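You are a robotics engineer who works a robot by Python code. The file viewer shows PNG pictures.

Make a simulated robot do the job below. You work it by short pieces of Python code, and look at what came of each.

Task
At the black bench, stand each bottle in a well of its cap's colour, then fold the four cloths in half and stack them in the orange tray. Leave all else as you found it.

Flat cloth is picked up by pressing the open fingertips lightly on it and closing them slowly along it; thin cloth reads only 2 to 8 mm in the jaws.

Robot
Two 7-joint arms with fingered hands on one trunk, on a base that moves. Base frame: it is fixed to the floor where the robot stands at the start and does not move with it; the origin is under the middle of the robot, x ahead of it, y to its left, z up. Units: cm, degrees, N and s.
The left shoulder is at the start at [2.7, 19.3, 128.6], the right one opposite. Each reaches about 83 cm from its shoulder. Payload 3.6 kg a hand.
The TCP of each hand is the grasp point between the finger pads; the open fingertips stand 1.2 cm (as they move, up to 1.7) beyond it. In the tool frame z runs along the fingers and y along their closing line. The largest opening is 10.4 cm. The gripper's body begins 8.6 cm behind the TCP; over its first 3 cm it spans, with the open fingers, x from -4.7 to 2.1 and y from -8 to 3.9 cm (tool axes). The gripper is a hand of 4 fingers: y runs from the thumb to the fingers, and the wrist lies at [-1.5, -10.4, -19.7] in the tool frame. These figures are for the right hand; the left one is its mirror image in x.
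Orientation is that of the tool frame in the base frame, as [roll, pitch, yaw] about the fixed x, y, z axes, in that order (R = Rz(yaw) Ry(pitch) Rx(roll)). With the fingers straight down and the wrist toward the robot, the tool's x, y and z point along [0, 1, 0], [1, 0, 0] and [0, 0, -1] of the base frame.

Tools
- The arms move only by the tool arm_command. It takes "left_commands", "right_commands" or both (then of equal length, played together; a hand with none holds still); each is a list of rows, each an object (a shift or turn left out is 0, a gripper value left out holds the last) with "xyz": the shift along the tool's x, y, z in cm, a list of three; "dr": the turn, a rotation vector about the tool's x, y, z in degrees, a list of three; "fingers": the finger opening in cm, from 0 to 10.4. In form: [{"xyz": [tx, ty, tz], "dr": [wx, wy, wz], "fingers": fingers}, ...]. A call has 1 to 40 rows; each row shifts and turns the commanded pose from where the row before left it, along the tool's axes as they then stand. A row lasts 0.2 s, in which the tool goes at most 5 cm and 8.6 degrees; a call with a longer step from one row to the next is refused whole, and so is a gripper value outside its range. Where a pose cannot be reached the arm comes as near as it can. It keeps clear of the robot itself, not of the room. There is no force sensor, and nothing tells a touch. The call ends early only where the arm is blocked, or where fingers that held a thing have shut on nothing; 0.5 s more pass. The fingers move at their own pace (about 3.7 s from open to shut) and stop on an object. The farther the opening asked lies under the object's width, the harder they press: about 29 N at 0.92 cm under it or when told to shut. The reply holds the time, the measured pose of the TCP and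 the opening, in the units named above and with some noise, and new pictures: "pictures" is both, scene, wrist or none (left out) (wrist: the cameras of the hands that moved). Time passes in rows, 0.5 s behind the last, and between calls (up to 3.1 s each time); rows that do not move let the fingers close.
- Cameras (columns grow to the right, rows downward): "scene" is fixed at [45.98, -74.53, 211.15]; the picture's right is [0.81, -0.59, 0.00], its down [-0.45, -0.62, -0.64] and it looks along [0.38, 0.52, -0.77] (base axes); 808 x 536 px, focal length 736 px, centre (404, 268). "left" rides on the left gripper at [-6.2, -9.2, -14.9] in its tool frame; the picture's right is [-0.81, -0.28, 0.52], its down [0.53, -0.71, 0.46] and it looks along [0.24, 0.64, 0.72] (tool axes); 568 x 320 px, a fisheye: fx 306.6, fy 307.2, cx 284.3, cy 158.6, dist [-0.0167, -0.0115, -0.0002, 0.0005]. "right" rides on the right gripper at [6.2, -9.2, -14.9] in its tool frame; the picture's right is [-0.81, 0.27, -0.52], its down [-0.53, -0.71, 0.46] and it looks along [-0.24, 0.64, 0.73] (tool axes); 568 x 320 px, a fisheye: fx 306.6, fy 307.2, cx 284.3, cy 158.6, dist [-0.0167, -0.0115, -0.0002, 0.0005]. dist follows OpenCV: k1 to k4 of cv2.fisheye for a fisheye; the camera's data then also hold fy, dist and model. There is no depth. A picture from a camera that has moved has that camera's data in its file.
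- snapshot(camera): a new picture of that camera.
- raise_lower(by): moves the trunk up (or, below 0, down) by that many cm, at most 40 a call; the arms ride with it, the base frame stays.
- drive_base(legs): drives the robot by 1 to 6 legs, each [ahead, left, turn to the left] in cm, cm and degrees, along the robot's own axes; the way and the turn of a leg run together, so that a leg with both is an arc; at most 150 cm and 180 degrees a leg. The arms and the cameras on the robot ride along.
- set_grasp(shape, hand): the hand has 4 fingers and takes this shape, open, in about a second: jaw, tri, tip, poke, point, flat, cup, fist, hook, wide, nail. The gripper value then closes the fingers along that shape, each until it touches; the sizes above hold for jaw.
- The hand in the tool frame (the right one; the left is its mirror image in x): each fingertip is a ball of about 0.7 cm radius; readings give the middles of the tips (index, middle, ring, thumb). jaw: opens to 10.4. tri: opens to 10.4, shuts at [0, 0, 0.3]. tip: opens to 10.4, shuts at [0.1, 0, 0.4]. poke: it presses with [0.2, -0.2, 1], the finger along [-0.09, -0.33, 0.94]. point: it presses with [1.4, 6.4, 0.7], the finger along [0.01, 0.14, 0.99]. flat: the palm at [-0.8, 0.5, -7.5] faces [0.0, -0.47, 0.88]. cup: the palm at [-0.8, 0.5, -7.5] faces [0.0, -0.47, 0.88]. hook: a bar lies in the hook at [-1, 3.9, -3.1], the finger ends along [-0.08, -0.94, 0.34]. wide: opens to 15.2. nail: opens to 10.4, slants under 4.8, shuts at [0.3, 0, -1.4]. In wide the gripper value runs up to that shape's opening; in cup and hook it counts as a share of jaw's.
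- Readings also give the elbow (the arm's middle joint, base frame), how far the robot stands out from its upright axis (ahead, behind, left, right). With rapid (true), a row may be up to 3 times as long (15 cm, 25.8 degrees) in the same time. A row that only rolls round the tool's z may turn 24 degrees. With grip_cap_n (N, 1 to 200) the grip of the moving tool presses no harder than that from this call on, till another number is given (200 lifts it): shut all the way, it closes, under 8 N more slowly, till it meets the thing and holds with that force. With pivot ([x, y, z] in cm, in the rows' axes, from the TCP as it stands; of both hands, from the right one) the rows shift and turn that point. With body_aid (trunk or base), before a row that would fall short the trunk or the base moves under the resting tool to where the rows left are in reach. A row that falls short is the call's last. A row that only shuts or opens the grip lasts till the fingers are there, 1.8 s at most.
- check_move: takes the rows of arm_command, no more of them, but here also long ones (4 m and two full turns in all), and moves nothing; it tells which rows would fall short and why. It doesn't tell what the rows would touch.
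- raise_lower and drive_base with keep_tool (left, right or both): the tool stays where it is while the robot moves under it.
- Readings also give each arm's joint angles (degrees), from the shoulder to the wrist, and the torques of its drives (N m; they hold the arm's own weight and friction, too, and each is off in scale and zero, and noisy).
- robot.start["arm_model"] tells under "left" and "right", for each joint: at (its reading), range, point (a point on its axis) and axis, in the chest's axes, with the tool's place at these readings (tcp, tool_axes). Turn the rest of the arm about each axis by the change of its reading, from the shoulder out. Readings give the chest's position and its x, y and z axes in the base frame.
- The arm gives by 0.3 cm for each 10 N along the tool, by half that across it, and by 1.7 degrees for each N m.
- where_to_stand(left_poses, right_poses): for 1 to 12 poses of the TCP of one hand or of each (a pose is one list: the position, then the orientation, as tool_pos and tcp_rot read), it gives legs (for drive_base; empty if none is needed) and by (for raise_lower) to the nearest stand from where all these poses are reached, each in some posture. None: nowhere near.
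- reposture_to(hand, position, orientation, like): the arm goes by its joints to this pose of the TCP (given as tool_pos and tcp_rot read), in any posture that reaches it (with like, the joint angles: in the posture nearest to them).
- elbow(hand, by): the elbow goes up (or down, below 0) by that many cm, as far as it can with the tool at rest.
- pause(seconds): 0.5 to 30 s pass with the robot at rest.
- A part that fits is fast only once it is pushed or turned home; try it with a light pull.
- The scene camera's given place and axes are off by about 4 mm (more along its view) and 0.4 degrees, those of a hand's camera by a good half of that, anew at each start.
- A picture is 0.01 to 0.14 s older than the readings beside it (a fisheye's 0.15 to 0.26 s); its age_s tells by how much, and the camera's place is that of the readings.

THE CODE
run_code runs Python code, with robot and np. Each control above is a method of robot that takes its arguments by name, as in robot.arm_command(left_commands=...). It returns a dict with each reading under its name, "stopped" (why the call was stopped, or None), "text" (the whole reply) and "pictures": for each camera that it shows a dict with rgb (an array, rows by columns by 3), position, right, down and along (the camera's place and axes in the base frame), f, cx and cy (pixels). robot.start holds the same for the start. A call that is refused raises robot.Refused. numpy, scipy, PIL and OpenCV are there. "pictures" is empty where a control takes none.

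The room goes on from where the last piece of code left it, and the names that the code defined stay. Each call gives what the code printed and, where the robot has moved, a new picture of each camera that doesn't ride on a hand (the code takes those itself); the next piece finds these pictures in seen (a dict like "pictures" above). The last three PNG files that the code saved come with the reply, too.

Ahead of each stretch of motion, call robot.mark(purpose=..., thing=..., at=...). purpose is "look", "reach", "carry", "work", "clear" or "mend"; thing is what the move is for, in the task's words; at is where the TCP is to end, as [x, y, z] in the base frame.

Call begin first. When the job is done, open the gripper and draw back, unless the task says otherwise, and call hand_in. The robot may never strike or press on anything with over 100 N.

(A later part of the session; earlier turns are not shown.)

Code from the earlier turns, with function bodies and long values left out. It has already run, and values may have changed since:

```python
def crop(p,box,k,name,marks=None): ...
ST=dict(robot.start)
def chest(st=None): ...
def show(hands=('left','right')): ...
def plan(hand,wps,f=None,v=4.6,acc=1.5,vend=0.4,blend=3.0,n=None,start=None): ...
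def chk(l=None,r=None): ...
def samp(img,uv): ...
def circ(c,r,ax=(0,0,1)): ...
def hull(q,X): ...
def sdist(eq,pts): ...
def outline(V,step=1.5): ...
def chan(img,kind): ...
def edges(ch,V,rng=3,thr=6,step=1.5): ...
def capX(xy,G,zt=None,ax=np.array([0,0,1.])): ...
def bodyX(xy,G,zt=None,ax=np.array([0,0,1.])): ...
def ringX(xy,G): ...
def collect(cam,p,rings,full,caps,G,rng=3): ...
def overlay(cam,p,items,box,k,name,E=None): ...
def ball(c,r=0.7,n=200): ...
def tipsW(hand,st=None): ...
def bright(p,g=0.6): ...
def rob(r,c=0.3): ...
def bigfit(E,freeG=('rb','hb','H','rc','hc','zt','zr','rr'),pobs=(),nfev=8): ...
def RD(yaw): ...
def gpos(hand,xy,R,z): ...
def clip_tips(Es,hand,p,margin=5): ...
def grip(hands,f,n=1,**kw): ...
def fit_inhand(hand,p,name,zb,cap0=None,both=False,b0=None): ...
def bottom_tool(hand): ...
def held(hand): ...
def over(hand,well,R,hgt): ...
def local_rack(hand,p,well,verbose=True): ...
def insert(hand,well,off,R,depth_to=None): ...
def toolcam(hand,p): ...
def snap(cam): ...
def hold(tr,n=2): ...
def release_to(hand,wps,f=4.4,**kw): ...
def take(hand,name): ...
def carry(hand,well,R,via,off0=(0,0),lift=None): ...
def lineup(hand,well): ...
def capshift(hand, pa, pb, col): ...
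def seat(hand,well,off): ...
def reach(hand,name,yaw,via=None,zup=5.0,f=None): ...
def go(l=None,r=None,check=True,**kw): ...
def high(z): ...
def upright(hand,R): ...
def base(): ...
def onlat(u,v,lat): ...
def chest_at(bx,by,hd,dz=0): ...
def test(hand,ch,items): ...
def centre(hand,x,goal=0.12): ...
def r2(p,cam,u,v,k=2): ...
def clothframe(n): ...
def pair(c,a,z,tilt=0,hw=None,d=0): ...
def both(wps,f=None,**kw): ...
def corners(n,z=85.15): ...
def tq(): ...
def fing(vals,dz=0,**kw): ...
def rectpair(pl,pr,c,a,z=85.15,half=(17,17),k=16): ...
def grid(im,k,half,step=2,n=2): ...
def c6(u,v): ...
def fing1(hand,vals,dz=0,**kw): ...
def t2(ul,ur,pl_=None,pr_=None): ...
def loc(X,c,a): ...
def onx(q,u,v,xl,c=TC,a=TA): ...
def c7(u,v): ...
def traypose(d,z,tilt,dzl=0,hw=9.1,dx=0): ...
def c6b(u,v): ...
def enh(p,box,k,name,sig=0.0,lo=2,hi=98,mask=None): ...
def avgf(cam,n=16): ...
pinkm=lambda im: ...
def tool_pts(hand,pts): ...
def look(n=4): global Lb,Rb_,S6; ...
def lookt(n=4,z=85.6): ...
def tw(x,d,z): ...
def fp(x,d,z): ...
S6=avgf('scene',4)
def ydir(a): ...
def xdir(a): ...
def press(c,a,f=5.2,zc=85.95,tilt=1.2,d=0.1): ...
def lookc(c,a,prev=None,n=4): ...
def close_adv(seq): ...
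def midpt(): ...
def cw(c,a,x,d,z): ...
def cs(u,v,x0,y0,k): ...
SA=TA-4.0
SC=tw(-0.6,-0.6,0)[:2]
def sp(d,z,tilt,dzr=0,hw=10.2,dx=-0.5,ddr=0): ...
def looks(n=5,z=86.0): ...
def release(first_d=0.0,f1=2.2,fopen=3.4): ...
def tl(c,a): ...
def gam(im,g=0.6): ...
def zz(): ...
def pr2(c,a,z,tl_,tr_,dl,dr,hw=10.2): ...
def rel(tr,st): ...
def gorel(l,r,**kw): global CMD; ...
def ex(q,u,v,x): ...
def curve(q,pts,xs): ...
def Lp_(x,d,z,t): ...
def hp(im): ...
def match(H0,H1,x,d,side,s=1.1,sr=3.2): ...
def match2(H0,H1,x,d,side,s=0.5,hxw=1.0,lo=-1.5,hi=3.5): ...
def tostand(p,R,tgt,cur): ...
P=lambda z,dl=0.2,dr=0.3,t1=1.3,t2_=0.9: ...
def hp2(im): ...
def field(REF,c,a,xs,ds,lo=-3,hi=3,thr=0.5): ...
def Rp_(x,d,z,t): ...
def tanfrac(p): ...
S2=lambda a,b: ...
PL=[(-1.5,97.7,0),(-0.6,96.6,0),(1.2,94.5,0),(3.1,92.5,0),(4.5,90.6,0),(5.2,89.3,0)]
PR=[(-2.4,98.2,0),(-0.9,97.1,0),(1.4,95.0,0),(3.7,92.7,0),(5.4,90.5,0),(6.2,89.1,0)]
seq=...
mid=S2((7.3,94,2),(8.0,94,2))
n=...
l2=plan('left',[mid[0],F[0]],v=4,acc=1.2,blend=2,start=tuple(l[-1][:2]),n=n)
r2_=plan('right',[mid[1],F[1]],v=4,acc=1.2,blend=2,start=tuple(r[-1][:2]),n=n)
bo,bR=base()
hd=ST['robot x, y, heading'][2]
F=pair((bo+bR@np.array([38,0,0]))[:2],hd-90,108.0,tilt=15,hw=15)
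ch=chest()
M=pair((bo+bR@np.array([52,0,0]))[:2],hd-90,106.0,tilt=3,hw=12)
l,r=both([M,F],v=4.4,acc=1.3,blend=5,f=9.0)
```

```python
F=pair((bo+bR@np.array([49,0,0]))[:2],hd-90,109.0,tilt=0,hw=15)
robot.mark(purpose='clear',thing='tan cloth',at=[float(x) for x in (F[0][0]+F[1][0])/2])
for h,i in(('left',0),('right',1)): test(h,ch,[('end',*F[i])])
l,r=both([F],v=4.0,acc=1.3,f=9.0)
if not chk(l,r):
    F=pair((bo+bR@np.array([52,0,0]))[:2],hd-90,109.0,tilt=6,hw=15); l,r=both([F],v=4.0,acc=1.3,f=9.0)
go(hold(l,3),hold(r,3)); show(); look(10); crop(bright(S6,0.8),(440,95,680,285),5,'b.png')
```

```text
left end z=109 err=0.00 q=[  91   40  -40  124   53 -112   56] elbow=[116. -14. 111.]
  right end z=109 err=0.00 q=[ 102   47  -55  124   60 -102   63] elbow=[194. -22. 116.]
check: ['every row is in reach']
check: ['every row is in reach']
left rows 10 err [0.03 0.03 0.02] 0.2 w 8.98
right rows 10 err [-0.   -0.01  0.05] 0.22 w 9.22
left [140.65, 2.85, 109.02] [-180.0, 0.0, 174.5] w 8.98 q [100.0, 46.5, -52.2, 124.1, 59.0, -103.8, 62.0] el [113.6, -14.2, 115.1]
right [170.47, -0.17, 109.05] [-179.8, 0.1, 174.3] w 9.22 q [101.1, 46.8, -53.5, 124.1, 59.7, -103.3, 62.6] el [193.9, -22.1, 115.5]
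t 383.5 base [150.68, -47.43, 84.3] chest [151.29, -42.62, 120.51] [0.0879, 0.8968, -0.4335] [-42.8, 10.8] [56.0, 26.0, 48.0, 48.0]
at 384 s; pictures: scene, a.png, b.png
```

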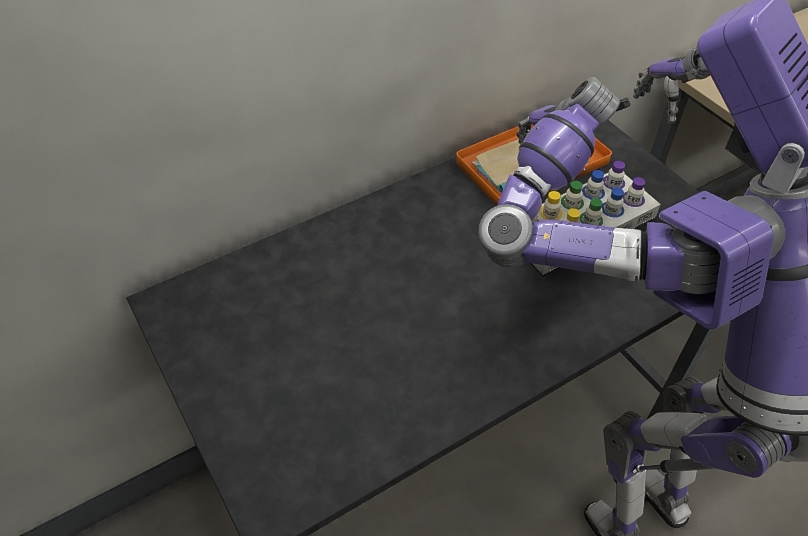

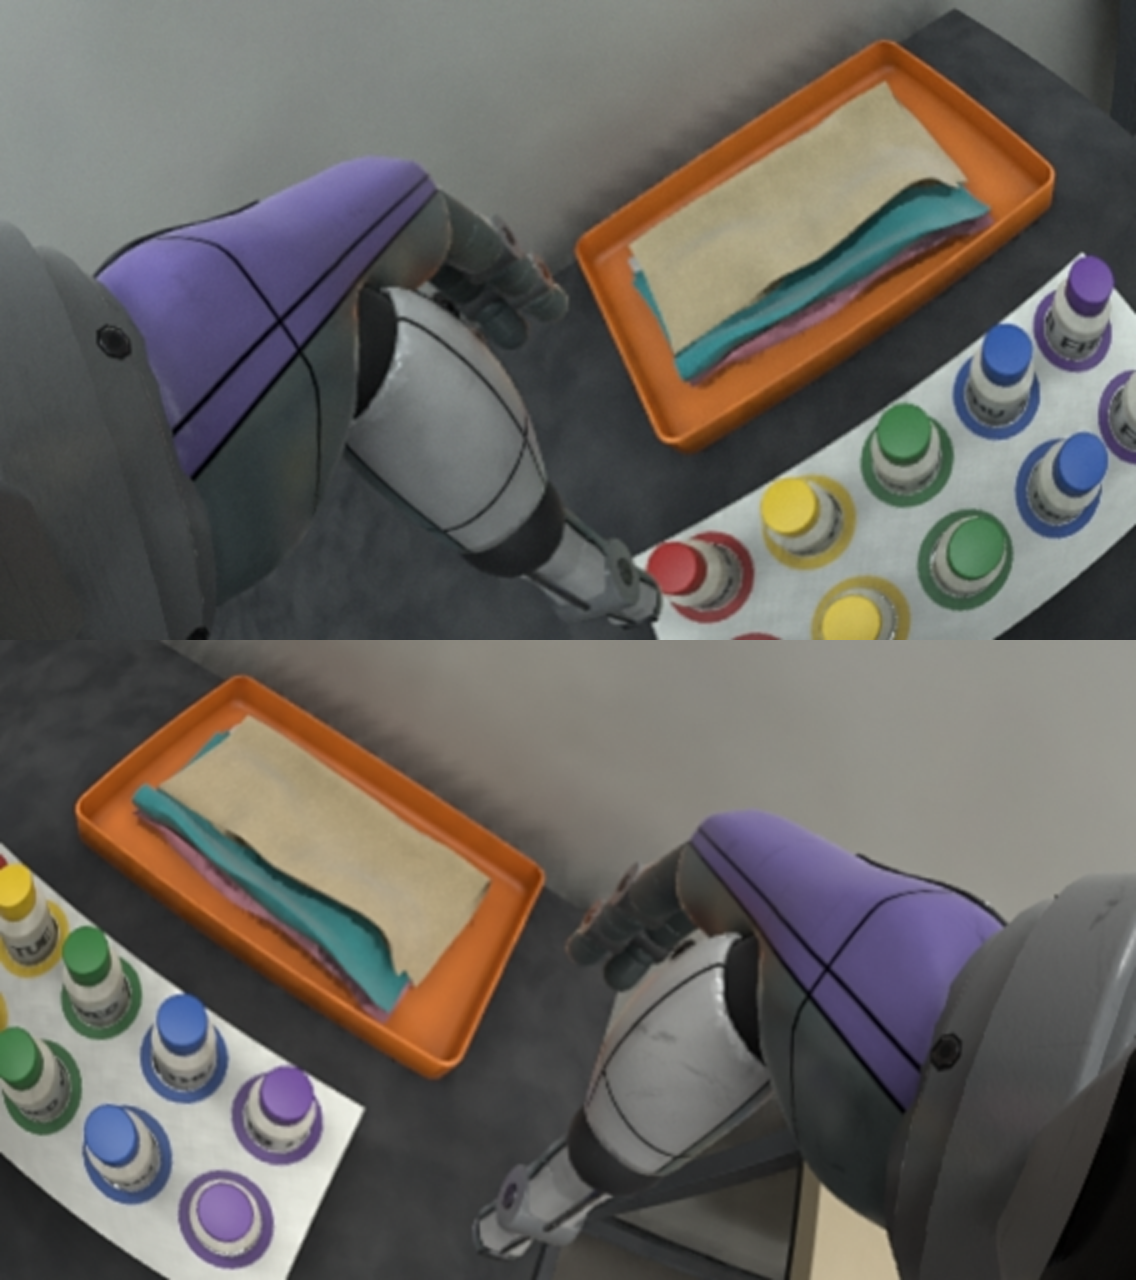

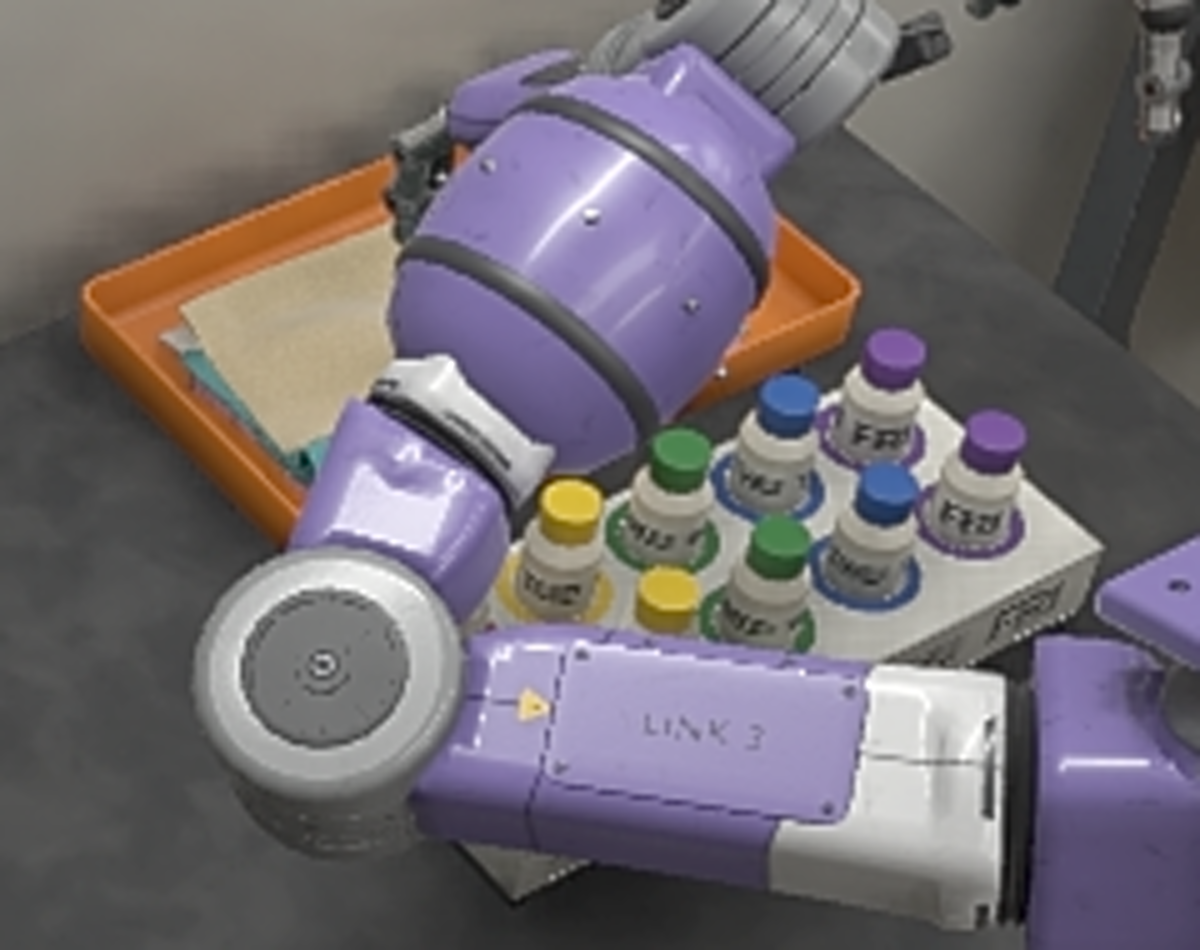

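Request:
hand_in()

```text
Handed in.
```

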